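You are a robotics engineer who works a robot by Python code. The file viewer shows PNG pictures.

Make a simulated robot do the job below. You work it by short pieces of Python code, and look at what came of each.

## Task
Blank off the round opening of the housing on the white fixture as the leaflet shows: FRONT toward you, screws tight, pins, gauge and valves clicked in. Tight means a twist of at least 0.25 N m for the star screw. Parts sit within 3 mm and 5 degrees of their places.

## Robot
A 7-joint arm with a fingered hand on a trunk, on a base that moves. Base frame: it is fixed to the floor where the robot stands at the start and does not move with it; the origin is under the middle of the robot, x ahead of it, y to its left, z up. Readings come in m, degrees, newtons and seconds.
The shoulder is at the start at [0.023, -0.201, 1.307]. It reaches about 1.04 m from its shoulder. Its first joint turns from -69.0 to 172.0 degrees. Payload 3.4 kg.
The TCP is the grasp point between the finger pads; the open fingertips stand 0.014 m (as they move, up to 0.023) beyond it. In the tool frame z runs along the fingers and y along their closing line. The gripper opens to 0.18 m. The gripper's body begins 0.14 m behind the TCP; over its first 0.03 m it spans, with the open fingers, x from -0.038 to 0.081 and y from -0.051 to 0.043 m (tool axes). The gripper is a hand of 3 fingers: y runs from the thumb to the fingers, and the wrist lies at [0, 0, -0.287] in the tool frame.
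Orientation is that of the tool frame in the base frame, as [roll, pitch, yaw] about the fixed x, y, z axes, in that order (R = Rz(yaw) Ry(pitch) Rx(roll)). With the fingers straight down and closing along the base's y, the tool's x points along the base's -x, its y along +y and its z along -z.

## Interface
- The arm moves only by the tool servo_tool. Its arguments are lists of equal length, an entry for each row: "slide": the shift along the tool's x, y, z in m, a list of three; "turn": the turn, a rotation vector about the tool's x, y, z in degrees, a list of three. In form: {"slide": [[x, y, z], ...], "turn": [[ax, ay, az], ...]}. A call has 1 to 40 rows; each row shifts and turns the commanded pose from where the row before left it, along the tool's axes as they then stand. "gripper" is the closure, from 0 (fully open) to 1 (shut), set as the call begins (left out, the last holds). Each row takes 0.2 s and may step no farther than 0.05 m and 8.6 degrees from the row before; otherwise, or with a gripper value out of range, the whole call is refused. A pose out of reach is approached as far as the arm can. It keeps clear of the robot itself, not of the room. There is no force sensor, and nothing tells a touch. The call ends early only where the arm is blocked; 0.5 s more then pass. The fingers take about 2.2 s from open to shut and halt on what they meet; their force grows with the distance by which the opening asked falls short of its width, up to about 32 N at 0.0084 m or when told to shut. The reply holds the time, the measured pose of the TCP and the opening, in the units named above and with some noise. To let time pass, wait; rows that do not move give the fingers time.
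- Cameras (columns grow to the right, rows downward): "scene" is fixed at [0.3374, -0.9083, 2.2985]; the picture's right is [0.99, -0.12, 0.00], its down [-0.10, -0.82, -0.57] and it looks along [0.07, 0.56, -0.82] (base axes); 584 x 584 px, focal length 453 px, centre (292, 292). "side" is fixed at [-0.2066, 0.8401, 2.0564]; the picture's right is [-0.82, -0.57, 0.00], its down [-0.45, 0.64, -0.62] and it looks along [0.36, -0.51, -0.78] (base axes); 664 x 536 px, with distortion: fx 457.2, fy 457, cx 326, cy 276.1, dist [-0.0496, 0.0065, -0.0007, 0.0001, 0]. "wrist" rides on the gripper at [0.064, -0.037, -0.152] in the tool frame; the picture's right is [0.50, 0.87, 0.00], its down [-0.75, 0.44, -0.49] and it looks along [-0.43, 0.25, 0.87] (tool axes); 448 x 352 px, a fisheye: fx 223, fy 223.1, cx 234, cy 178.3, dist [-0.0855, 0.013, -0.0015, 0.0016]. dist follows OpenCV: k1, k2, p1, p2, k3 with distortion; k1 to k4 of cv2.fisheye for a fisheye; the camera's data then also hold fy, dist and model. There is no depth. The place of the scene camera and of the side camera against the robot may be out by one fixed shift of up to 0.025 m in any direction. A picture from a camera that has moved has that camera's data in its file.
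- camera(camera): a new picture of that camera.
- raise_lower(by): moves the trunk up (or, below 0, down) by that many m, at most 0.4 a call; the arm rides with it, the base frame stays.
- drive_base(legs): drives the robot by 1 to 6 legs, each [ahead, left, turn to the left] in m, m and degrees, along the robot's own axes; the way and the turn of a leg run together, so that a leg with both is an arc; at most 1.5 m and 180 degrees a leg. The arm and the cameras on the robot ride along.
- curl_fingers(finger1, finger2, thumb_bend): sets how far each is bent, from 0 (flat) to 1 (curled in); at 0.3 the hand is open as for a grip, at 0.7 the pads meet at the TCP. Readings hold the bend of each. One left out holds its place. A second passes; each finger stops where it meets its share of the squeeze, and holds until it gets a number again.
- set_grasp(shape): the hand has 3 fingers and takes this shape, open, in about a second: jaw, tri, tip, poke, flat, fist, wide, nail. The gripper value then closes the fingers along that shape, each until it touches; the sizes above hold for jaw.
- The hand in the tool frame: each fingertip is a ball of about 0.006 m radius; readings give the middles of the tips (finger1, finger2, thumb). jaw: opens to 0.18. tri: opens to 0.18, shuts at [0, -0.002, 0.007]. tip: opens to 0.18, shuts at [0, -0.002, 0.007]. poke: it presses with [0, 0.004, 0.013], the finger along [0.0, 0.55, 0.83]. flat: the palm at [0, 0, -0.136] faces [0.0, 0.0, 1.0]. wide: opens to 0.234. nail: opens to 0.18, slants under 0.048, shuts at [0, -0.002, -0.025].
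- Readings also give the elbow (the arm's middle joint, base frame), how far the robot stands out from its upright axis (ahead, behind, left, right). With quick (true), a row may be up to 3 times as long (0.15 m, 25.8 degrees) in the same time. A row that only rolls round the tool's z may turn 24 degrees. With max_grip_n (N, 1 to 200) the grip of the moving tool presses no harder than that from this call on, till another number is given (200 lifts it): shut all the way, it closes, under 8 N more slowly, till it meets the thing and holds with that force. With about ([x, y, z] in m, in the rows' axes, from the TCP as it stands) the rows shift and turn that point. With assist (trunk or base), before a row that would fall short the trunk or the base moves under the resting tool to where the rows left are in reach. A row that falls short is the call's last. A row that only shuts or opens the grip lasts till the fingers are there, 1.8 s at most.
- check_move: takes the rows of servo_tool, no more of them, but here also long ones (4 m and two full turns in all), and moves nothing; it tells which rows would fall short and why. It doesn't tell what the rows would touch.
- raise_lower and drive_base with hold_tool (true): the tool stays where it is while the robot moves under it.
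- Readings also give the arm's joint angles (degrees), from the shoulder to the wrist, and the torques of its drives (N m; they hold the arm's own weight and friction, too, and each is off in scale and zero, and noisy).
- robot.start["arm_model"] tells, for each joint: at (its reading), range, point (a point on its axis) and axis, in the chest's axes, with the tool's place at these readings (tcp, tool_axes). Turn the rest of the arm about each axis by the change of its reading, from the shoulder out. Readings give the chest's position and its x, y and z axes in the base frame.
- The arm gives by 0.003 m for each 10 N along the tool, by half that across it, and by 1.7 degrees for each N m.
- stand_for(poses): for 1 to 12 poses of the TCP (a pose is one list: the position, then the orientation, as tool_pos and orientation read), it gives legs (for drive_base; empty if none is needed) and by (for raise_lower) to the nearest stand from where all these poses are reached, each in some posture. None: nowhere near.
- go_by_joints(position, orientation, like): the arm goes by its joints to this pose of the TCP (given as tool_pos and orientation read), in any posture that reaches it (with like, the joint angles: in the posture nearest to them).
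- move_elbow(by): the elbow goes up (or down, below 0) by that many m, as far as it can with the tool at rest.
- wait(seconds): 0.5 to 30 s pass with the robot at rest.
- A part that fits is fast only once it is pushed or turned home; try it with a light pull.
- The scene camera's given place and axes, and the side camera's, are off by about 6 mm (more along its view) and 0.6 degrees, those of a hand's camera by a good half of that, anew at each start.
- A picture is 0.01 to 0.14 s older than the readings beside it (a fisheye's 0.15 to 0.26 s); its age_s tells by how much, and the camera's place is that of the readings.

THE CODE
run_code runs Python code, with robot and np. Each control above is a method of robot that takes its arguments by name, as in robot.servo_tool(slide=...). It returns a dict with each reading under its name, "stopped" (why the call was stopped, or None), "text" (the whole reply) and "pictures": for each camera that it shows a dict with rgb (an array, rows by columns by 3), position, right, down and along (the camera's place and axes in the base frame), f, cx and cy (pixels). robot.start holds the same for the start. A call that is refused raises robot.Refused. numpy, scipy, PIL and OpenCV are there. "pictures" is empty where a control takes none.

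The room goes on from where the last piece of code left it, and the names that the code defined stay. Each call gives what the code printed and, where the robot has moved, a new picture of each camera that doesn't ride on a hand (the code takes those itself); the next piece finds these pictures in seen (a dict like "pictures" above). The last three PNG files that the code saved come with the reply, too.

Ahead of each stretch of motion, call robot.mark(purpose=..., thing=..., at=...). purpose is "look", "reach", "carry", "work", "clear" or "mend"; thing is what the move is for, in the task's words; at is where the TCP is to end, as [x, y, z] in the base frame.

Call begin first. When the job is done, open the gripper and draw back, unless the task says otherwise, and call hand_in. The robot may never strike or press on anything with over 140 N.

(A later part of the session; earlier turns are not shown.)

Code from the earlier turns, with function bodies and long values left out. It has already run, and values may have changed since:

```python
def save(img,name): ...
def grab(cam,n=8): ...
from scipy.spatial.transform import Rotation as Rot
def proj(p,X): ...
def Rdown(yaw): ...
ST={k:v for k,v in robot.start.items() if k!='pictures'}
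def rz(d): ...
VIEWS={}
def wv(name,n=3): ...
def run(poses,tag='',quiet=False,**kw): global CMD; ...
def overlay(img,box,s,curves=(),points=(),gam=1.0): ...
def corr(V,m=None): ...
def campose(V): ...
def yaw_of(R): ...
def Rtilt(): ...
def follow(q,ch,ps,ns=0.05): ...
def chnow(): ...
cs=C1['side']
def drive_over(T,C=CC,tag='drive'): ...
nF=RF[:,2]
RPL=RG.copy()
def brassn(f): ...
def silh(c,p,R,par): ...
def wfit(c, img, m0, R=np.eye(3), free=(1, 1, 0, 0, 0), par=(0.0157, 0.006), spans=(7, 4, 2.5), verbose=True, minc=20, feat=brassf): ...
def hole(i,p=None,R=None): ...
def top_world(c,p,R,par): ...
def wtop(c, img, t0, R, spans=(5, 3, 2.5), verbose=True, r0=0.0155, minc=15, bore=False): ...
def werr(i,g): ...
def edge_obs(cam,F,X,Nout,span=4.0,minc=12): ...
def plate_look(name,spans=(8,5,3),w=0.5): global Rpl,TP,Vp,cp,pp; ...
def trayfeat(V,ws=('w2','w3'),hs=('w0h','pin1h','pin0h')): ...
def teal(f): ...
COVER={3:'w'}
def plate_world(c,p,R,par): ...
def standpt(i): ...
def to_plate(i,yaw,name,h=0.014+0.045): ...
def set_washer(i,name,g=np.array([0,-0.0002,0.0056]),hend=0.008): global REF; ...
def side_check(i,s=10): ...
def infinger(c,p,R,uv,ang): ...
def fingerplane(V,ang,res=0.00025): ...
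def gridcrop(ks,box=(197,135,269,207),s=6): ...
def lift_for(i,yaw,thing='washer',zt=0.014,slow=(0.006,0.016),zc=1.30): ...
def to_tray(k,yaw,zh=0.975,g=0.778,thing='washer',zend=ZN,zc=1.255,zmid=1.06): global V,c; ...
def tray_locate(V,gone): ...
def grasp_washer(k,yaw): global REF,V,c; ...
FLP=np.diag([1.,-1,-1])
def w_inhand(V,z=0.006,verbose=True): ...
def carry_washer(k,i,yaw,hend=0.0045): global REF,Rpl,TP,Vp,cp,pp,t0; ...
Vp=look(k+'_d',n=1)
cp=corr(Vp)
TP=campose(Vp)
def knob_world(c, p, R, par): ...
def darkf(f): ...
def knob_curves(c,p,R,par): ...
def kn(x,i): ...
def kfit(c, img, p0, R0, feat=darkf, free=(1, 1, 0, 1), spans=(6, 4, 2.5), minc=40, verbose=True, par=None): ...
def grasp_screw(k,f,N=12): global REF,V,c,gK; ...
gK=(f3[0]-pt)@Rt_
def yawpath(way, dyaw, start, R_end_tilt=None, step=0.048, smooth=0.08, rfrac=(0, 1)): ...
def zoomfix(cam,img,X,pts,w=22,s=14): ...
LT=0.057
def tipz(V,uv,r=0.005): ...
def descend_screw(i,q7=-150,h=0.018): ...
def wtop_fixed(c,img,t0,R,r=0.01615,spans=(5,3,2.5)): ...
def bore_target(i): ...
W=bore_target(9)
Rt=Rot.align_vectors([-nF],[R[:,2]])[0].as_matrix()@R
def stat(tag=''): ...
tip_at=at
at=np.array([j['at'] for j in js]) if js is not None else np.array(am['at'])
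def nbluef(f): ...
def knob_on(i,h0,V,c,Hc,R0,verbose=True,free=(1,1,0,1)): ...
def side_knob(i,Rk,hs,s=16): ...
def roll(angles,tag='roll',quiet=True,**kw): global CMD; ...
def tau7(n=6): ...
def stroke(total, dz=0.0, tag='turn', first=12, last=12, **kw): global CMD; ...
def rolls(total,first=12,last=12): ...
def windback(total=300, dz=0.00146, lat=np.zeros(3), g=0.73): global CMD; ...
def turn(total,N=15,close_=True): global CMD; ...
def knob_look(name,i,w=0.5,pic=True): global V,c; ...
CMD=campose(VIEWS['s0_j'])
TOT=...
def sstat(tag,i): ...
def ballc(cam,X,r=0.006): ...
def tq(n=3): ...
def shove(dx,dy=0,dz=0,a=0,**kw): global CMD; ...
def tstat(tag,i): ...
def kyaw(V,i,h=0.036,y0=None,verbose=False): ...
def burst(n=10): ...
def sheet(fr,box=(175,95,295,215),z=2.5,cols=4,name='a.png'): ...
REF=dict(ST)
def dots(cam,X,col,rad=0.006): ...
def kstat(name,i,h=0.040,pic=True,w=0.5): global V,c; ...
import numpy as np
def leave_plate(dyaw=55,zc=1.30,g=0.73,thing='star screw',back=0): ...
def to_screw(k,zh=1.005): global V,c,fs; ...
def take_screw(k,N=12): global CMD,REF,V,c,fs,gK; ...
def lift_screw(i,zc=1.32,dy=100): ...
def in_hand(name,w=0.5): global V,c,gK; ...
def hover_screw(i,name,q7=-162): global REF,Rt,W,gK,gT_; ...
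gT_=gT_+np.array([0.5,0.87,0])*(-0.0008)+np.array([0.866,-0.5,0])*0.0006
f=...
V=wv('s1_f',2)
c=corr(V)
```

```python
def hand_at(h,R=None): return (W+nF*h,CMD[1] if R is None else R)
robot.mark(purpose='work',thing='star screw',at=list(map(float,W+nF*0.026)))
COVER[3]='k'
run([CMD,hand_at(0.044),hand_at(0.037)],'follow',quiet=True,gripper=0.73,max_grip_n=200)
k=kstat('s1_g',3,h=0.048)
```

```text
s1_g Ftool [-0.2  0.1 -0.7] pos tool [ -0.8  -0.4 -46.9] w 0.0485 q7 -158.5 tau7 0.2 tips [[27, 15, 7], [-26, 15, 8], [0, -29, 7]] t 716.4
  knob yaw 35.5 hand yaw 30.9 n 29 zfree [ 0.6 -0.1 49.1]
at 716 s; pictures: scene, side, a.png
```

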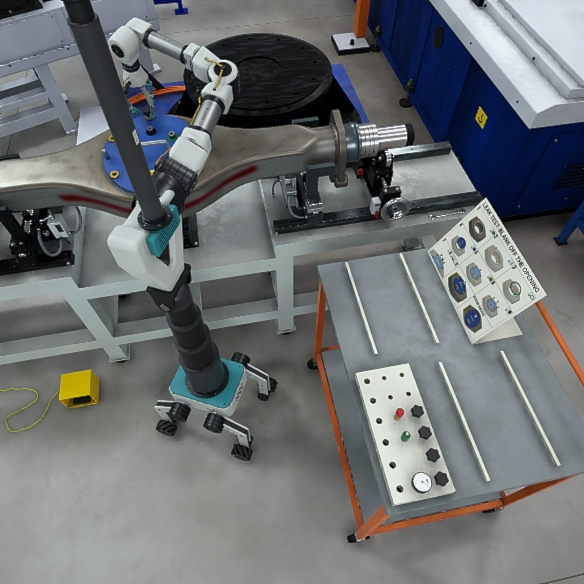

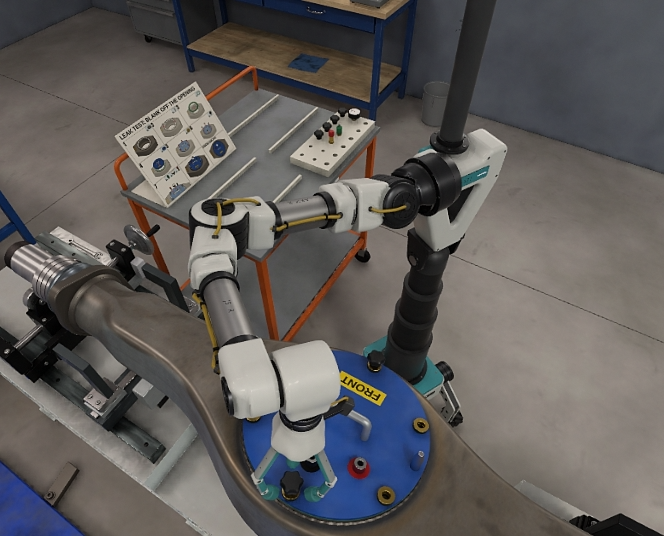

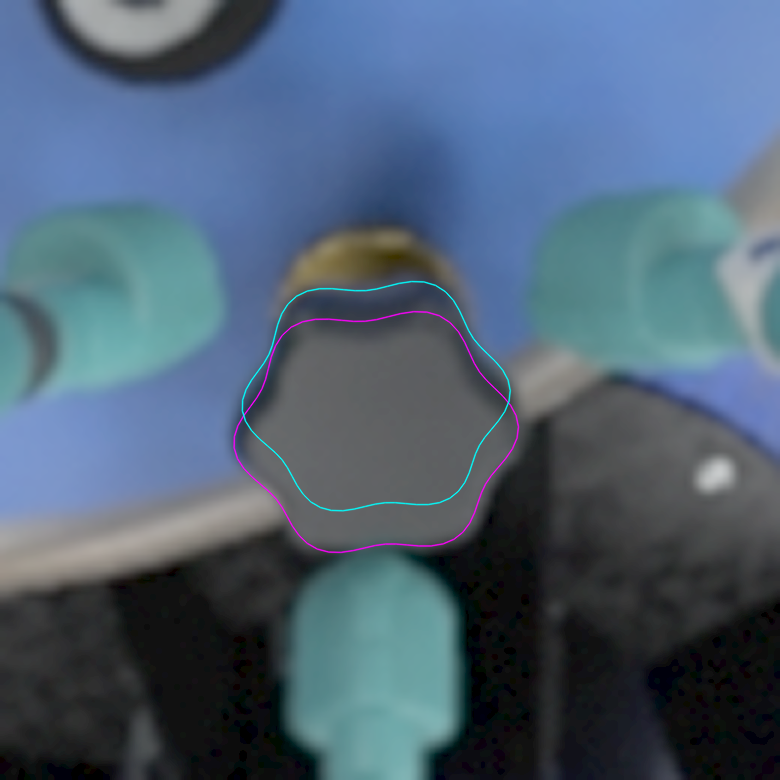

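```python
def run_down(i,n=4,first=None,feed=0.0019,last_feed=None):
    global TOT
    for j in range(n):
        a=300.0
        if first is not None and j==0: a=first; TOT=0
        turn(a,N=13); TOT+=a; tstat('turn %d'%TOT,i)
        tp=np.array(ST['fingertips']); r=np.hypot(tp[:,0],tp[:,1]).mean()
        if r<0.0185 or ST['joint torques'][6]>0.42 or ST['stopped']: print('CHECK'); return False
        windback(300,dz=feed if (j<n-1 or last_feed is None) else last_feed)
    return True
ok=run_down(3,2,first=163.5-ST['joint angles'][6])
k=kstat('s1_h',3,h=0.045)
```

```text
turn 322 Ftool [-2.1 -0.3 -8. ] pos tool [  0.6  -0.4 -53.1] w 0.0287 q7 162.7 tau7 0.3 tips [[16, 9, 5], [-16, 10, 6], [0, -18, 6]] t 720.8
turn 622 Ftool [-1.8  1.7 -2.7] pos tool [ -0.2  -0.9 -47.9] w 0.0267 q7 162.9 tau7 0.27 tips [[14, 9, 7], [-16, 10, 7], [0, -17, 6]] t 730.2
CHECK
s1_h Ftool [-1.7  0.2 -5.8] pos tool [ -0.2  -1.2 -48. ] w 0.0267 q7 162.9 tau7 0.16 tips [[14, 9, 7], [-17, 10, 7], [0, -17, 6]] t 730.8
  knob yaw 10.1 hand yaw 8.8 n 16 zfree [ 0.5 -0.2 47. ]
at 731 s; pictures: scene, side, a.png
```

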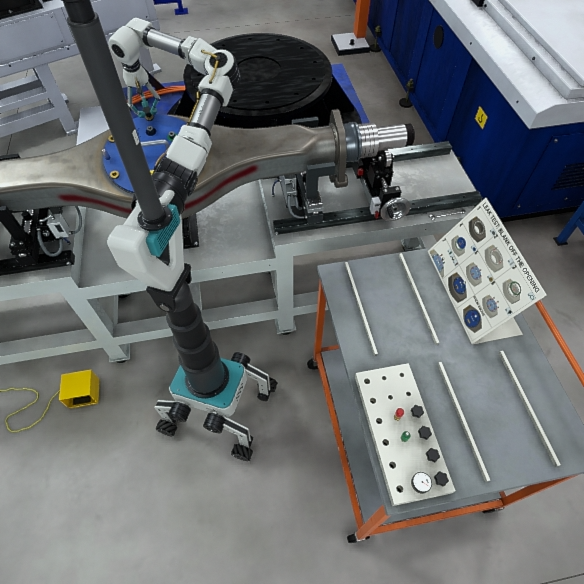

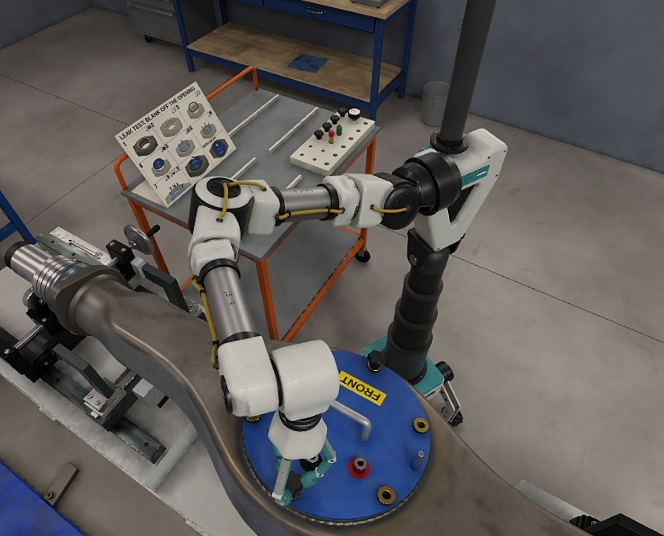

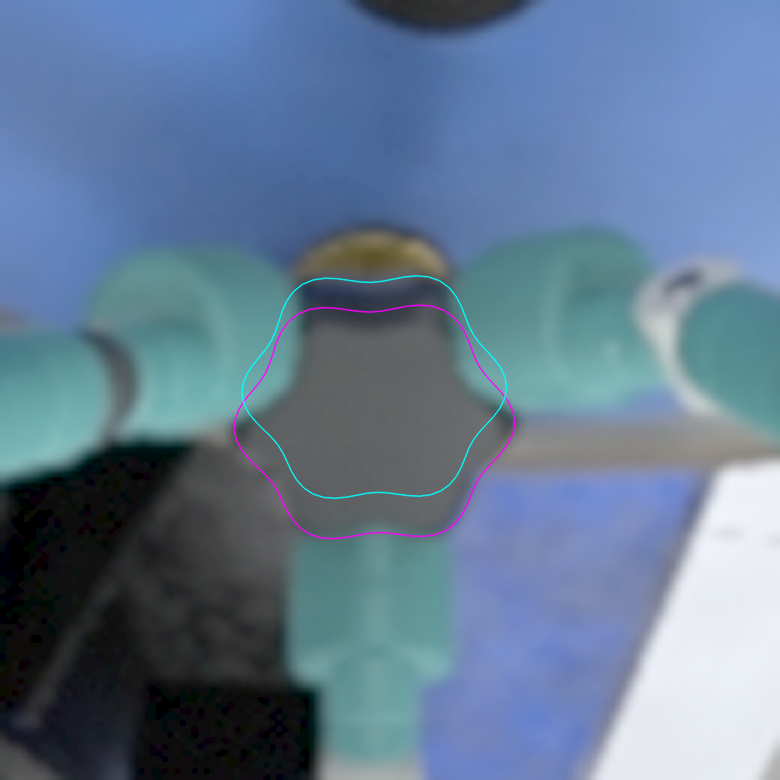

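```python
windback(300,dz=0.0025)
k=kstat('s1_i',3,h=0.045)
for n in ['s0_f','s0_g','s0_h','s0_i','s0_l','s1_c','s1_f','s1_h']:
    if n in VIEWS: print(n,VIEWS[n]['st']['time_s'],VIEWS[n]['st']['fingertips'],VIEWS[n]['st']['grip_width'],VIEWS[n]['st']['bend'])
sheet([VIEWS[n] for n in ['s0_h','s0_i','s0_l','s1_c','s1_f','s1_h']],box=(175,105,295,205),z=3.5,cols=3,name='b.png')
```

```text
s1_i Ftool [-0.4  0.2 -1.6] pos tool [  0.3  -1.1 -43.9] w 0.0468 q7 -136.5 tau7 0.26 tips [[26, 15, 8], [-26, 15, 8], [0, -30, 7]] t 735.9
  knob yaw 8.1 hand yaw 9.0 n 33 zfree [ 0.7 -1.2 44.8]
s0_f 538.3 [[0.0154, 0.0077, 0.0066], [-0.0149, 0.0089, 0.0056], [-0.0007, -0.0162, 0.0052]] 0.0273 [0.65, 0.65, 0.64]
s0_g 540.3 [[0.0262, 0.0158, 0.0075], [-0.0278, 0.0147, 0.0066], [0.0001, -0.03, 0.0067]] 0.0495 [0.59, 0.59, 0.59]
s0_h 543.5 [[0.0186, 0.0113, 0.0068], [-0.0183, 0.0118, 0.0066], [-0.0001, -0.0197, 0.0073]] 0.0317 [0.63, 0.64, 0.63]
s0_i 546.6 [[0.0164, 0.0099, 0.007], [-0.0182, 0.0087, 0.0056], [0.0, -0.0203, 0.0068]] 0.0308 [0.64, 0.64, 0.63]
s0_l 575.7 [[0.0192, 0.0099, 0.007], [-0.0183, 0.0109, 0.0078], [0.0, -0.0206, 0.007]] 0.0298 [0.63, 0.63, 0.63]
s1_c 697.3 [[0.019, 0.01, 0.0073], [-0.0182, 0.0107, 0.0065], [0.0008, -0.0206, 0.0048]] 0.0338 [0.63, 0.64, 0.62]
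s1_f 713.8 [[0.0167, 0.0087, 0.0059], [-0.0147, 0.0096, 0.0059], [0.0001, -0.0191, 0.0057]] 0.0306 [0.65, 0.65, 0.63]
s1_h 730.8 [[0.014, 0.009, 0.0072], [-0.0171, 0.0102, 0.007], [0.0004, -0.0167, 0.0059]] 0.0267 [0.65, 0.64, 0.64]
at 736 s; pictures: scene, side, a.png, b.png
```

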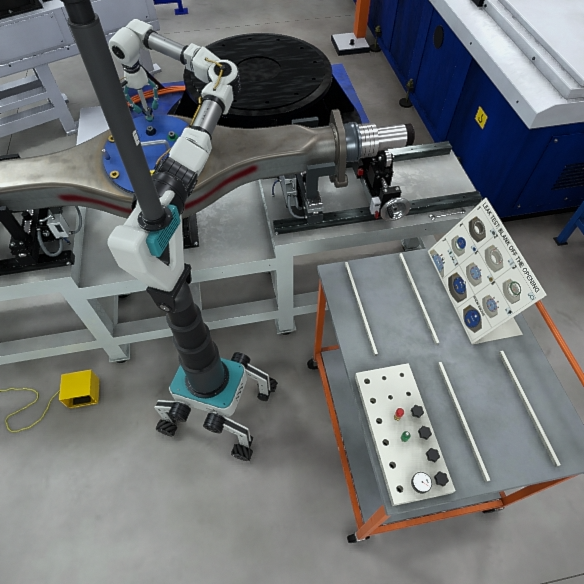

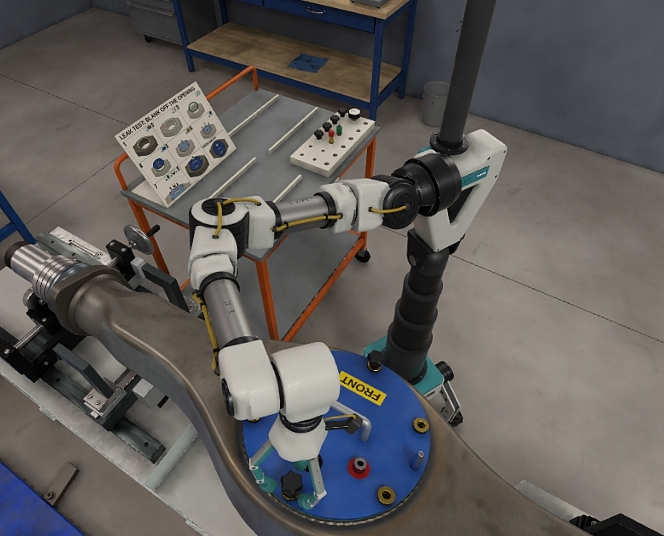

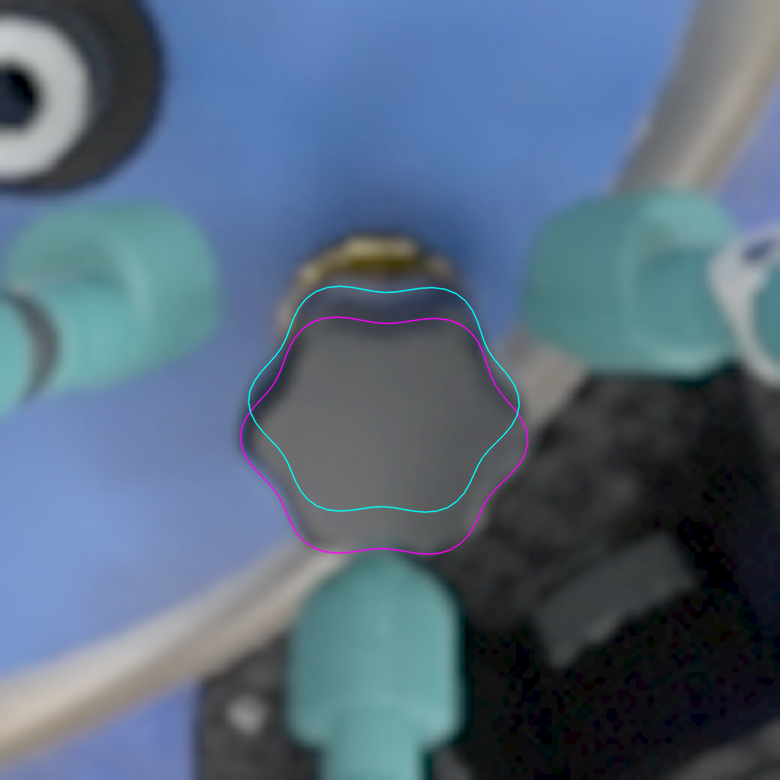

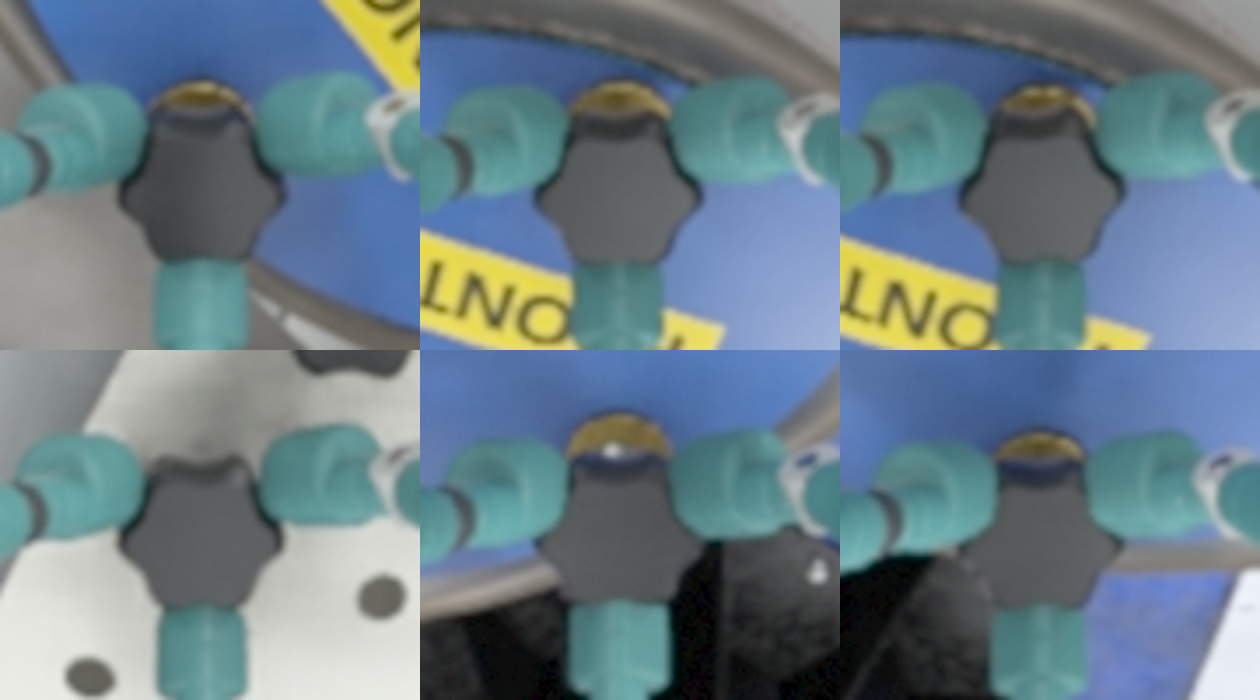

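```python
def run_down(i,n=4,first=None,feed=0.0021,last_feed=None):
    global TOT
    for j in range(n):
        a=300.0
        if first is not None and j==0: a=first; TOT=0
        turn(a,N=13); TOT+=a; tstat('turn %d'%TOT,i)
        tp=np.array(ST['fingertips']); r=np.hypot(tp[:,0],tp[:,1]).mean()
        if r<0.0155 or ST['joint torques'][6]>0.42 or ST['stopped']: print('CHECK'); return False
        windback(300,dz=feed if (j<n-1 or last_feed is None) else (CMD[0]-W)@nF-last_feed)
    return True
print((CMD[0]-W)@nF)
ok=run_down(3,2,last_feed=0.0225)
k=kstat('s1_j',3,h=0.0405)
```

```text
0.03260000000000004
turn 922 Ftool [-1.6  1.9 -2.2] pos tool [  0.5  -0.5 -44.1] w 0.0278 q7 162.6 tau7 0.19 tips [[15, 9, 7], [-16, 10, 6], [0, -17, 6]] t 740.4
turn 1222 Ftool [ 0.1  1.7 -4. ] pos tool [  0.4  -1.6 -42.8] w 0.0272 q7 162.8 tau7 0.28 tips [[17, 8, 6], [-15, 10, 7], [0, -16, 6]] t 749.2
s1_j Ftool [-0.4  0.2 -1.2] pos tool [  0.2  -0.7 -33.4] w 0.0489 q7 -136.6 tau7 0.26 tips [[26, 14, 7], [-26, 16, 7], [0, -29, 7]] t 754.1
  knob yaw 10.6 hand yaw 9.0 n 17 zfree [ 2.3 -1.9 40.9]
at 754 s; pictures: scene, side, a.png
```

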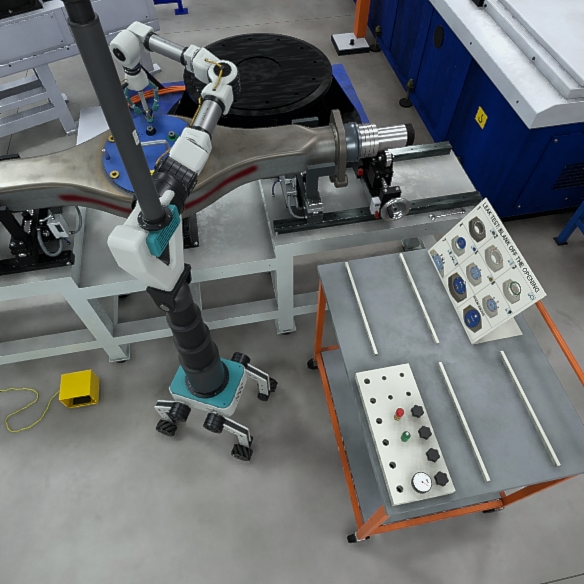

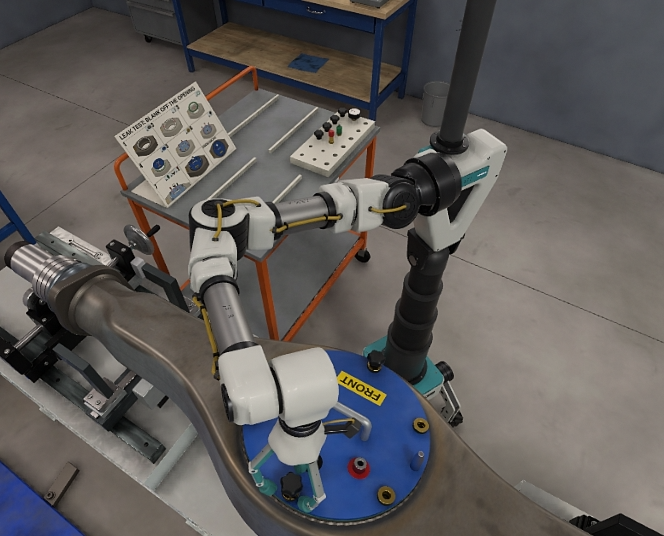

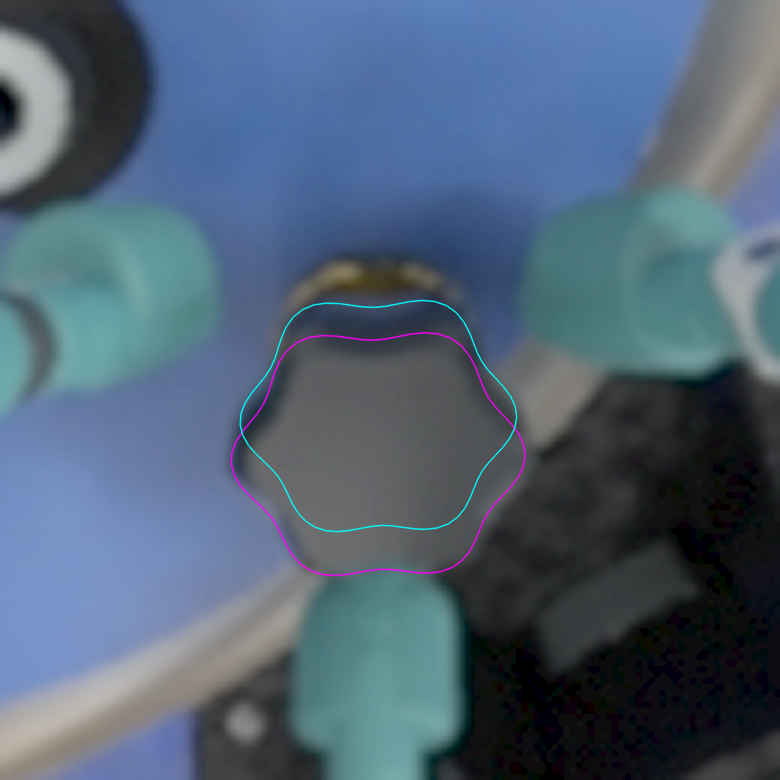

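```python
def wind():
    tp=np.array(ST['fingertips']); a=np.degrees(np.arctan2(tp[:2,1],tp[:2,0]))%360; a[0]=(a[0]+180)%360-180
    return float(180-a.sum())/2
def tighten(i,free=165,step=24,N=13):
    global TOT
    turn(free,N=N); TOT+=free; tstat('turn %d'%TOT,i)
    while True:
        t7=ST['joint torques'][6]; wd=wind(); h=(np.array(ST['tool_pos'])-W)@nF
        if h>0.037 or ST['stopped']: print('CHECK: high'); return False
        if (t7>=0.62 and wd>25) or wd>42: return True
        a=step if wd<20 else 12
        a=min(a,168-ST['joint angles'][6])
        if a<4: print('end of range'); return False
        roll([float(a)]); TOT+=a; tstat('turn %d wind %.0f'%(TOT,wind()),i)
ok=tighten(3); print(ok,wind())
k=kstat('s1_k',3,h=0.0395)
```

```text
turn 1387 Ftool [-0.3 -0.4 -6.5] pos tool [  0.5  -1.4 -35.7] w 0.0305 q7 28.2 tau7 0.25 tips [[16, 9, 6], [-13, 9, 5], [0, -19, 6]] t 757.6
turn 1411 wind 6 Ftool [-1.  -2.1 -6.4] pos tool [ -0.2   0.7 -36.1] w 0.0305 q7 52.4 tau7 0.27 tips [[16, 7, 6], [-14, 10, 6], [0, -19, 6]] t 758.6
turn 1435 wind 1 Ftool [ -1.8  -2.  -15.3] pos tool [  0.    2.3 -40.1] w 0.0326 q7 76.2 tau7 0.27 tips [[15, 9, 6], [-16, 10, 6], [0, -20, 6]] t 759.3
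turn 1459 wind 6 Ftool [ -3.9  -1.5 -17.9] pos tool [  1.2  -0.9 -42.2] w 0.0326 q7 99.9 tau7 0.29 tips [[15, 7, 5], [-16, 12, 5], [-1, -19, 5]] t 760.1
turn 1483 wind 9 Ftool [ -5.7  -1.  -17.7] pos tool [  0.5  -0.9 -42.8] w 0.0326 q7 123.8 tau7 0.32 tips [[16, 6, 7], [-15, 12, 6], [-1, -19, 5]] t 761.0
turn 1507 wind 18 Ftool [ -9.4  -0.1 -16.9] pos tool [ -2.9  -2.2 -41.3] w 0.032 q7 147.1 tau7 0.42 tips [[20, 4, 6], [-12, 13, 6], [0, -18, 6]] t 761.8
turn 1527 wind 25 Ftool [-11.7   0.2 -16.7] pos tool [ -5.8  -1.8 -40.4] w 0.0315 q7 167.9 tau7 0.47 tips [[23, 3, 6], [-10, 15, 5], [-1, -16, 5]] t 762.6
end of range
False 24.79390470899355
s1_k Ftool [ -9.7   0.4 -16.5] pos tool [ -4.7  -2.4 -41.5] w 0.0314 q7 168.1 tau7 0.47 tips [[22, 3, 6], [-11, 15, 5], [0, -16, 4]] t 763.1
  knob yaw 25.6 hand yaw 3.2 n 21 zfree [ 2.   1.1 36.9]
at 763 s; pictures: scene, side, a.png
```

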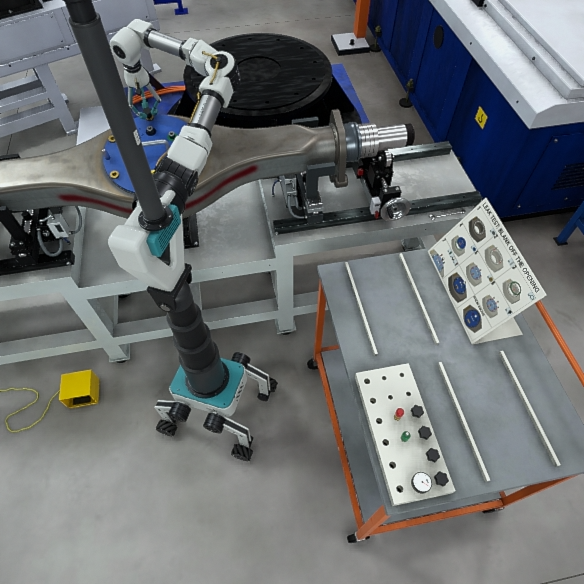

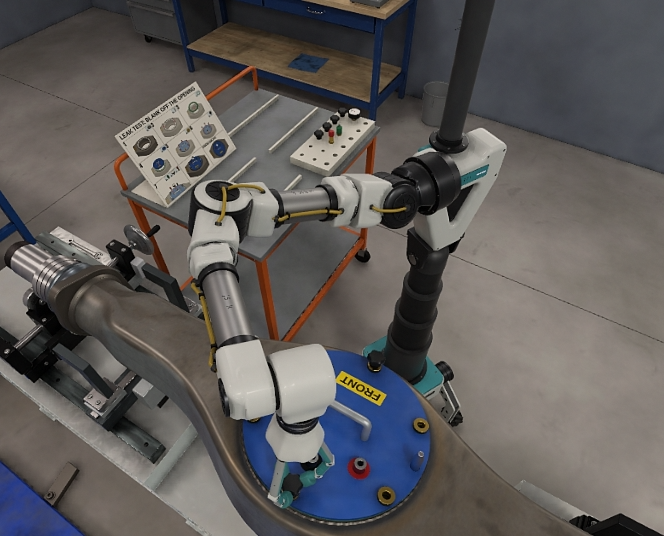

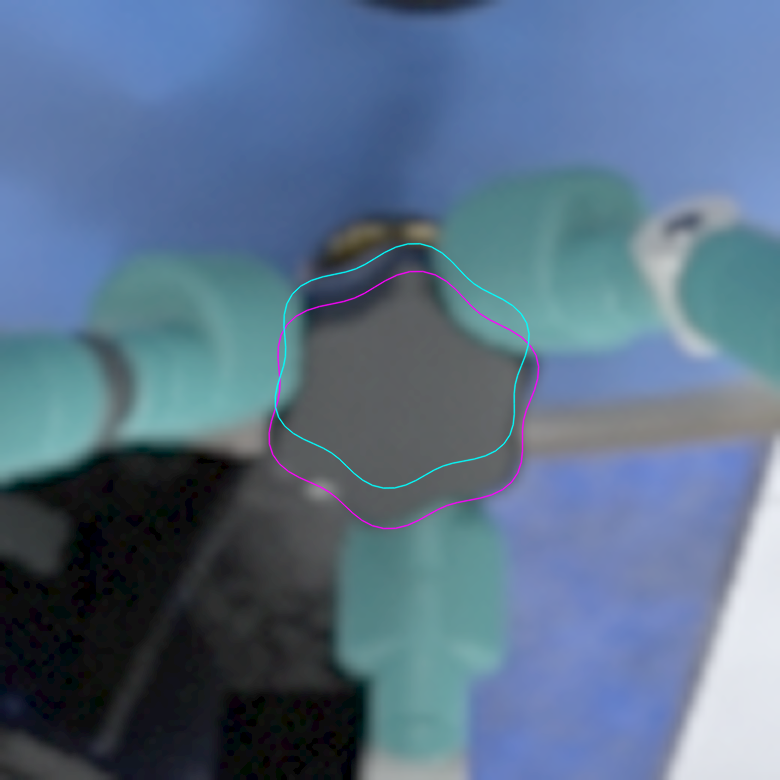

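```python
windback(142,dz=0.0)
k=kstat('s1_l',3,h=0.0392)
K0=k[0]; print('knob yaw',K0)
```

```text
s1_l Ftool [ 0.1 -0.  -0.4] pos tool [  0.8   0.4 -33. ] w 0.0486 q7 27.4 tau7 0.24 tips [[28, 14, 8], [-27, 16, 8], [0, -31, 7]] t 770.5
  knob yaw 25.0 hand yaw 24.9 n 23 zfree [ 0.7 -0.7 40.9]
knob yaw 25.0
at 770 s; pictures: scene, side, a.png
```

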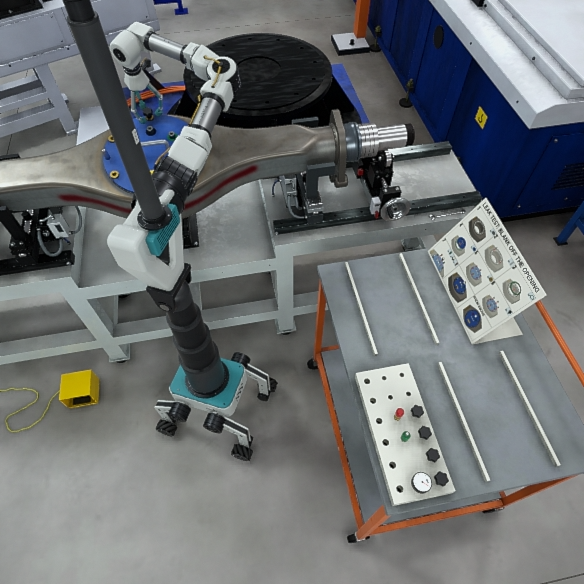

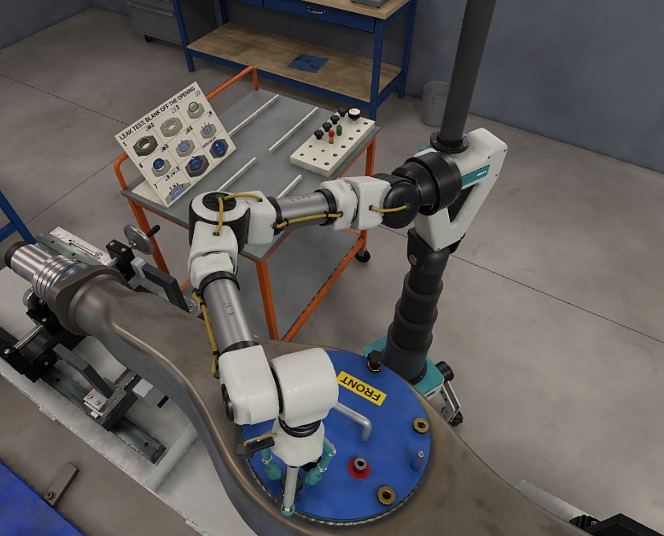

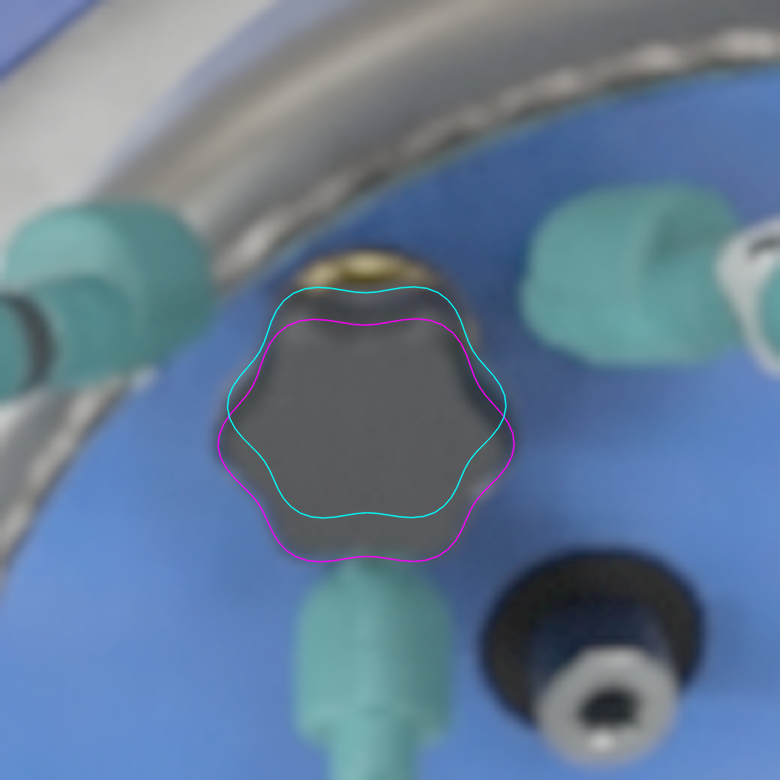

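```python
def klag(i,name):
    V=wv(name,2); k=kyaw(V,i,h=0.0392); R=campose(V)[1]; M=RPL.T@R@FLP@rz(30); hy=np.degrees(np.arctan2(M[1,0],M[0,0]))%60
    return (None if k is None else k[0]),round(float(hy),1)
turn(24,N=13); tstat('t24 wind %.0f'%wind(),3)
tot=24
for j in range(5):
    t7=ST['joint torques'][6]; wd=wind(); h=(np.array(ST['tool_pos'])-W)@nF
    if h>0.037 or ST['stopped'] or (t7>=0.62 and wd>25) or wd>42: break
    a=16 if wd<30 else 10
    roll([float(a)]); tot+=a; tstat('t%d wind %.0f'%(tot,wind()),3); print('   knob,hand yaw',klag(3,'s1_m%d'%j))
k=kstat('s1_n',3,h=0.0392)
```

```text
t24 wind 3 Ftool [-6.1  0.4 -7.6] pos tool [ -2.5   2.2 -38.8] w 0.0259 q7 51.0 tau7 0.33 tips [[21, 12, 8], [-14, 10, 9], [0, -24, 8]] t 772.1
t40 wind 17 Ftool [-21.4   4.   -4.4] pos tool [-10.9   4.3 -35.8] w 0.0257 q7 65.9 tau7 0.64 tips [[12, 15, 6], [-1, 10, 5], [0, -21, 6]] t 773.0
   knob,hand yaw (20.1, 46.2)
t56 wind 17 Ftool [-25.8   5.2  -4.4] pos tool [-10.9   4.5 -36.1] w 0.0252 q7 81.8 tau7 0.67 tips [[12, 15, 6], [-1, 11, 6], [0, -21, 6]] t 774.7
   knob,hand yaw (5.5, 29.9)
t72 wind 30 Ftool [-28.4   7.7  -5.4] pos tool [-11.3   3.8 -35.5] w 0.0258 q7 97.7 tau7 0.84 tips [[17, 14, 6], [3, 13, 6], [0, -19, 7]] t 776.1
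   knob,hand yaw (57.6, 13.9)
s1_n Ftool [-26.    6.8  -5. ] pos tool [-11.1   4.  -35.6] w 0.0261 q7 97.9 tau7 0.86 tips [[17, 14, 6], [3, 13, 6], [0, -20, 6]] t 777.8
  knob yaw 57.7 hand yaw 13.9 n 19 zfree [ 0.9  0.  40.3]
at 778 s; pictures: scene, side, a.png
```

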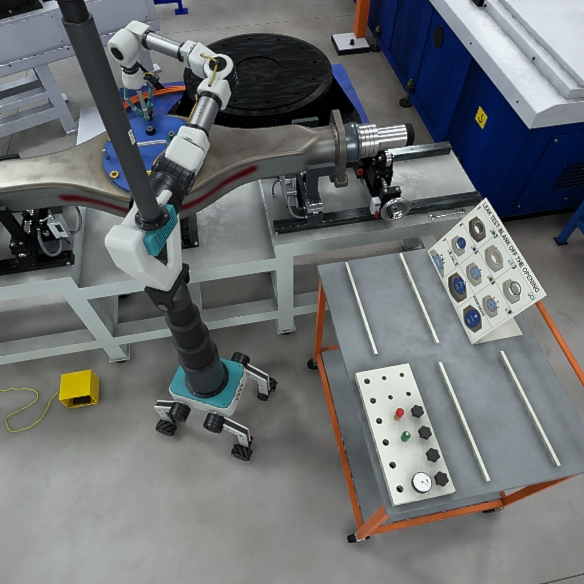

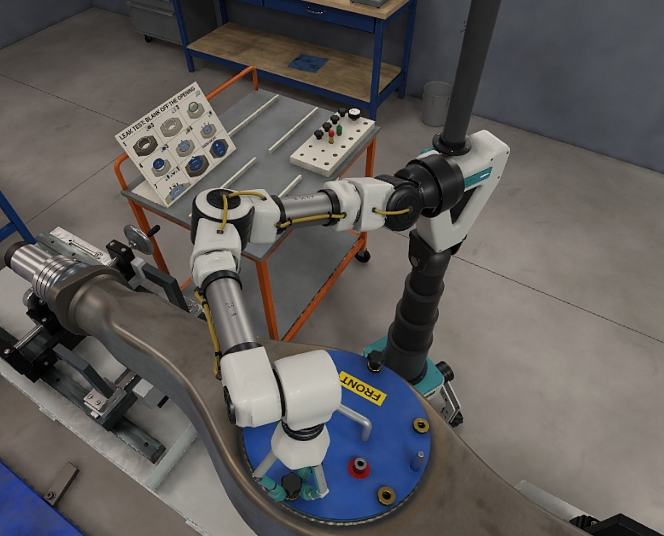

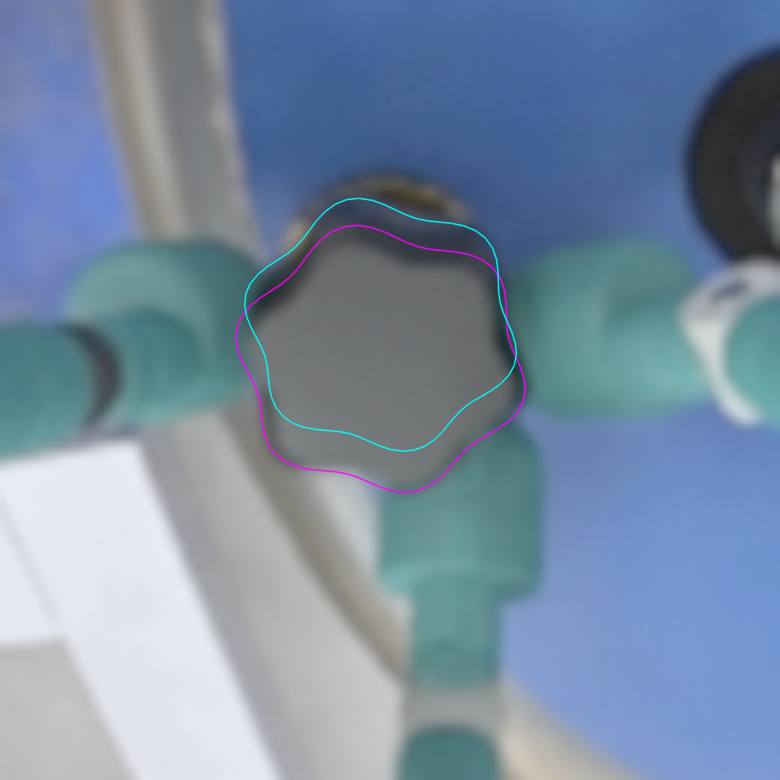

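```python
dy=(ST['joint angles'][6]-62)
leave_plate(dyaw=dy,zc=1.31,back=8); print(ST['tool_pos'],ST['joint angles'],ST['grip_width'])
k=kstat('s1_left',3,h=0.039,w=0.5,pic=False)
u=proj(c,(hole(3)+nF*0.02)[None])[0].astype(int)
save(overlay(V['rgb'],(u[0]-30,u[1]-30,u[0]+30,u[1]+30),10,k[3][2] if k else [],gam=0.6),'b.png')
to_screw('s2')
```

```text
[-0.0477, 0.6842, 1.3122] [6.5, 110.8, -0.2, 75.6, -71.5, 101.1, 58.4] 0.048
s1_left Ftool [-0.6  0.1  1.3] pos tool [  -4.8   47.4 -106.1] w 0.048 q7 58.4 tau7 0.25 tips [[27, 16, 7], [-27, 15, 7], [0, -31, 9]] t 781.4
  knob yaw 1.9 hand yaw 49.0 n 37 zfree [ 1.1 -0.9 39.8]
[drive] t=787.0 stop=None pos=[0.77, -0.4762, 1.3114] ori=[179.8, -0.1, -130.6] w=0.048 base=[0.1254, -0.1562, 31.7]
    q=[6.6, 110.7, -0.3, 75.7, -71.6, 101.1, 58.5] tau=[8.07, 19.56, 6.87, -1.72, 0.39, 0.21, 0.22] chestz=1.3861
    tips=[[0.0269, 0.0163, 0.0071], [-0.0267, 0.0152, 0.007], [-0.0002, -0.0312, 0.0086]] bend=[0.59, 0.59, 0.59]
dy 44.8 q [ 10.  94. -29.  81. -83.  72.  16.] margin 17.2
knob [ 0.7713 -0.4744  0.9609] d [ 0.74 -0.24 -0.  ] yaw -0.5 n 72 med px 0.22
hand [ 0.7711 -0.4731  1.006 ] [16.2, 93.7, -33.9, 83.2, -84.6, 73.0, 18.3] elbow [0.464, -0.6244, 1.3995]
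at 790 s; pictures: scene, side, b.png, a.png
```

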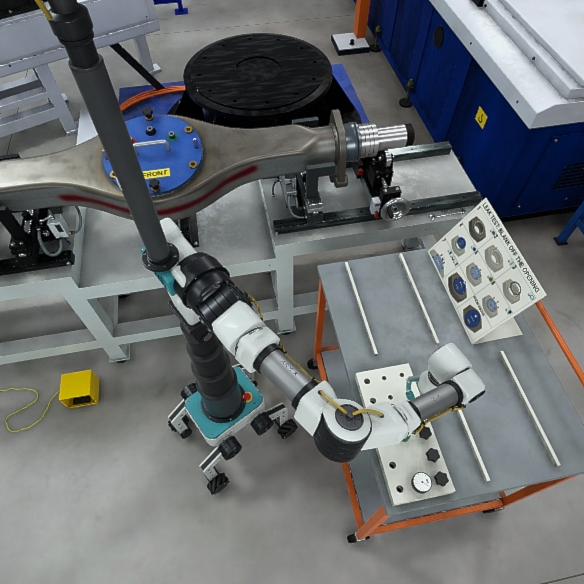

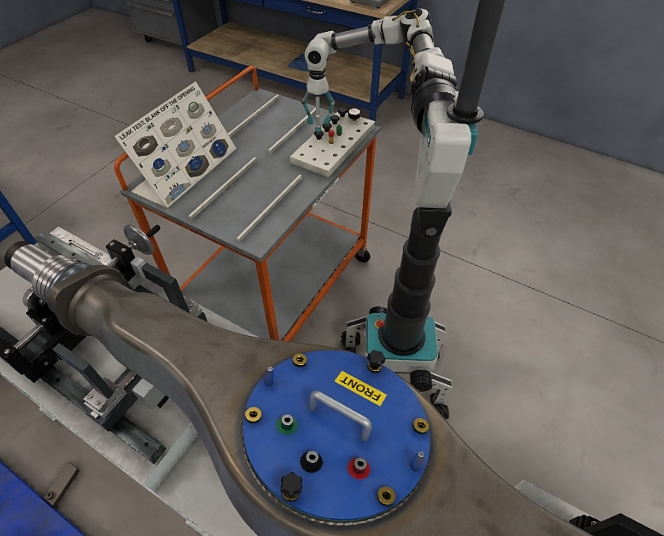

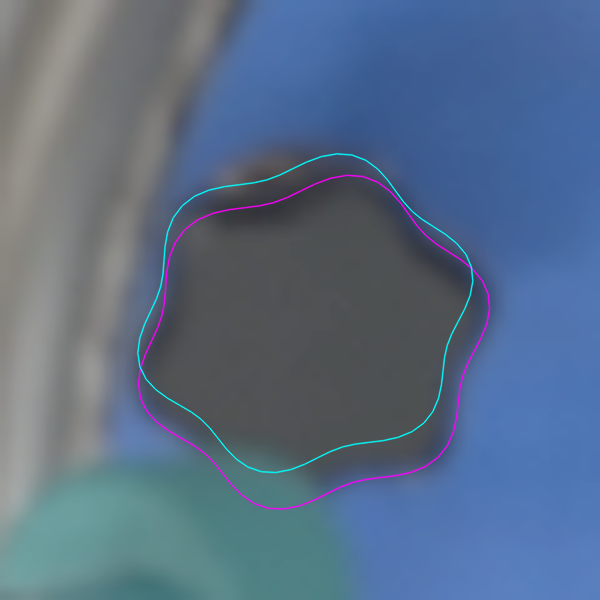

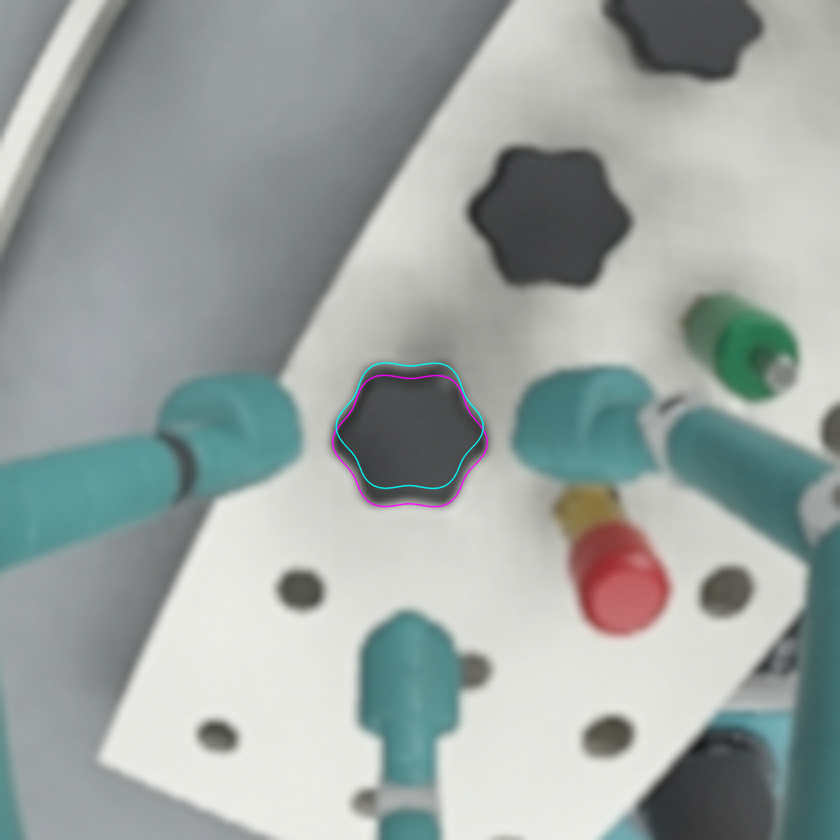

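```python
take_screw('s2')
if ST['grip_width']>0.028 and np.linalg.norm(gK[:2])<0.002:
    lift_screw(11,1.32,dy=102)
    f=in_hand('s2_d')
    Sx=grab('side',8); p,R=CMD
    u=proj(cs,(p+R[:,2]*0.02)[None])[0].astype(int)
    save(overlay(Sx['rgb'],(u[0]-25,u[1]-25,u[0]+25,u[1]+25),10,[(proj(cs,np.array([p,p+R[:,2]*LT])),(255,0,0))],gam=0.7),'b.png')
    save(overlay(V['rgb'],(170,90,300,220),5,f[2],gam=0.7),'a.png')
```

```text
knob [ 0.7703 -0.4735  0.9609] d [-0.91  0.98 -0.  ] yaw 0.6 n 67 med px 0.32
offset [-0.2  0.9 -0.6]
0.0303 [0.0222 0.0208 0.019 ] [-0.06 -0.19 -0.13 -0.06  0.01 -0.04]
0.0308 [[0.0191, 0.0113, 0.0064], [-0.0181, 0.0102, 0.0064], [0.0005, -0.019, 0.0074]] [ 0.38  0.14 -0.63 -0.03  0.01 -0.03]
knob [ 0.769  -0.4742  0.9609] d [-1.31 -0.58 -0.  ] yaw 1.2 n 35 med px 0.3
knob top in hand [ 0.1  1.9 -1.5]
17 [0.7732, -0.4839, 1.3205] [6.3, 109.5, 2.5, 73.9, -73.7, 103.4, -88.8] 0.03 [0.0222 0.0208 0.0204] [0.4474, -0.6095, 1.523]
knob in hand [-0.1  1.7 -0. ]
at 799 s; pictures: scene, side, b.png, a.png
```

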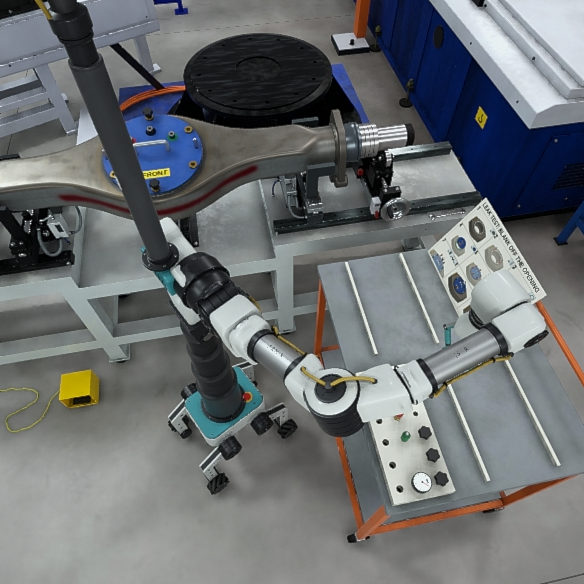

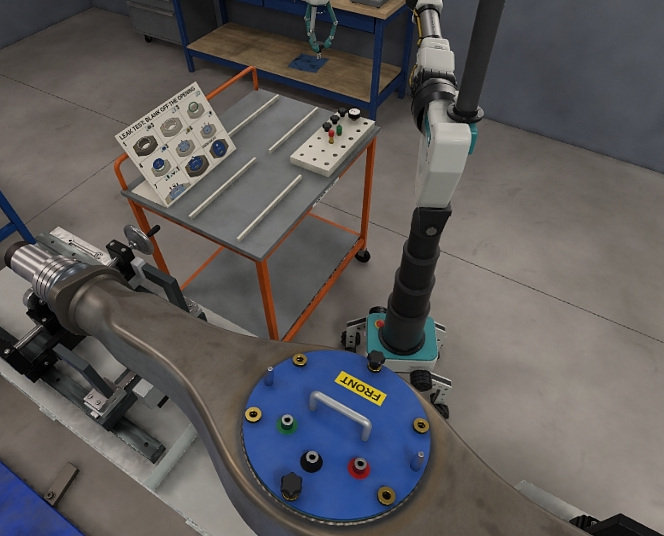

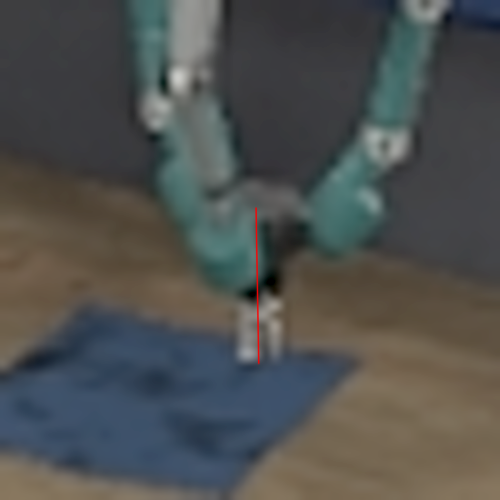

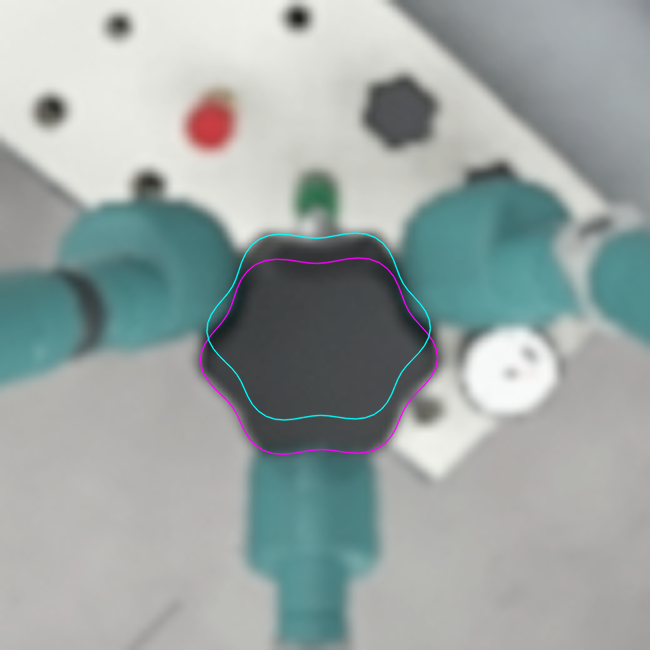

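```python
hover_screw(11,'s2_e',q7=-168)
```

```text
[drive] t=804.2 stop=None pos=[0.0882, 0.4986, 1.3198] ori=[-180.0, -0.3, 128.9] w=0.0306 base=[0.0393, -0.2336, 145.1]
    q=[6.6, 109.4, 2.4, 73.9, -73.8, 103.3, -88.7] tau=[7.75, 19.56, 7.52, -1.28, 0.58, 0.02, 0.24] chestz=1.3875
    tips=[[0.0188, 0.0111, 0.0063], [-0.0181, 0.0102, 0.0064], [0.0007, -0.0187, 0.0069]] bend=[0.63, 0.64, 0.64]
12 q [  36.  118.  -41.   98.  -76.   76. -168.] margin 4.0
[45.2, 113.9, -42.0, 98.3, -81.5, 83.8, -165.9] [0.4134, 0.1901, 1.4978]
fit [-0.025   0.5688  1.1718] [  0.06 -12.24  94.13] par [0.187  0.0082 0.004 ] n [99] med px 0.18 sd [0.16 0.15 0.25] [0.12 0.07 0.08] [0. 0. 0.]
d plate [0.9 1.4 2.6] [-0.    0.4  -0.05]
washer d [-1.78  0.89] n 30
dz fit 2.9
knob in hand [ 0.   1.9 -0. ]
W-hole [ 0.5 -0.3 10. ] tip now [ 0.5  0.1 15.3] tilt err [-0.24 -0.21  0.  ]
at 808 s; pictures: scene, side, a.png
```

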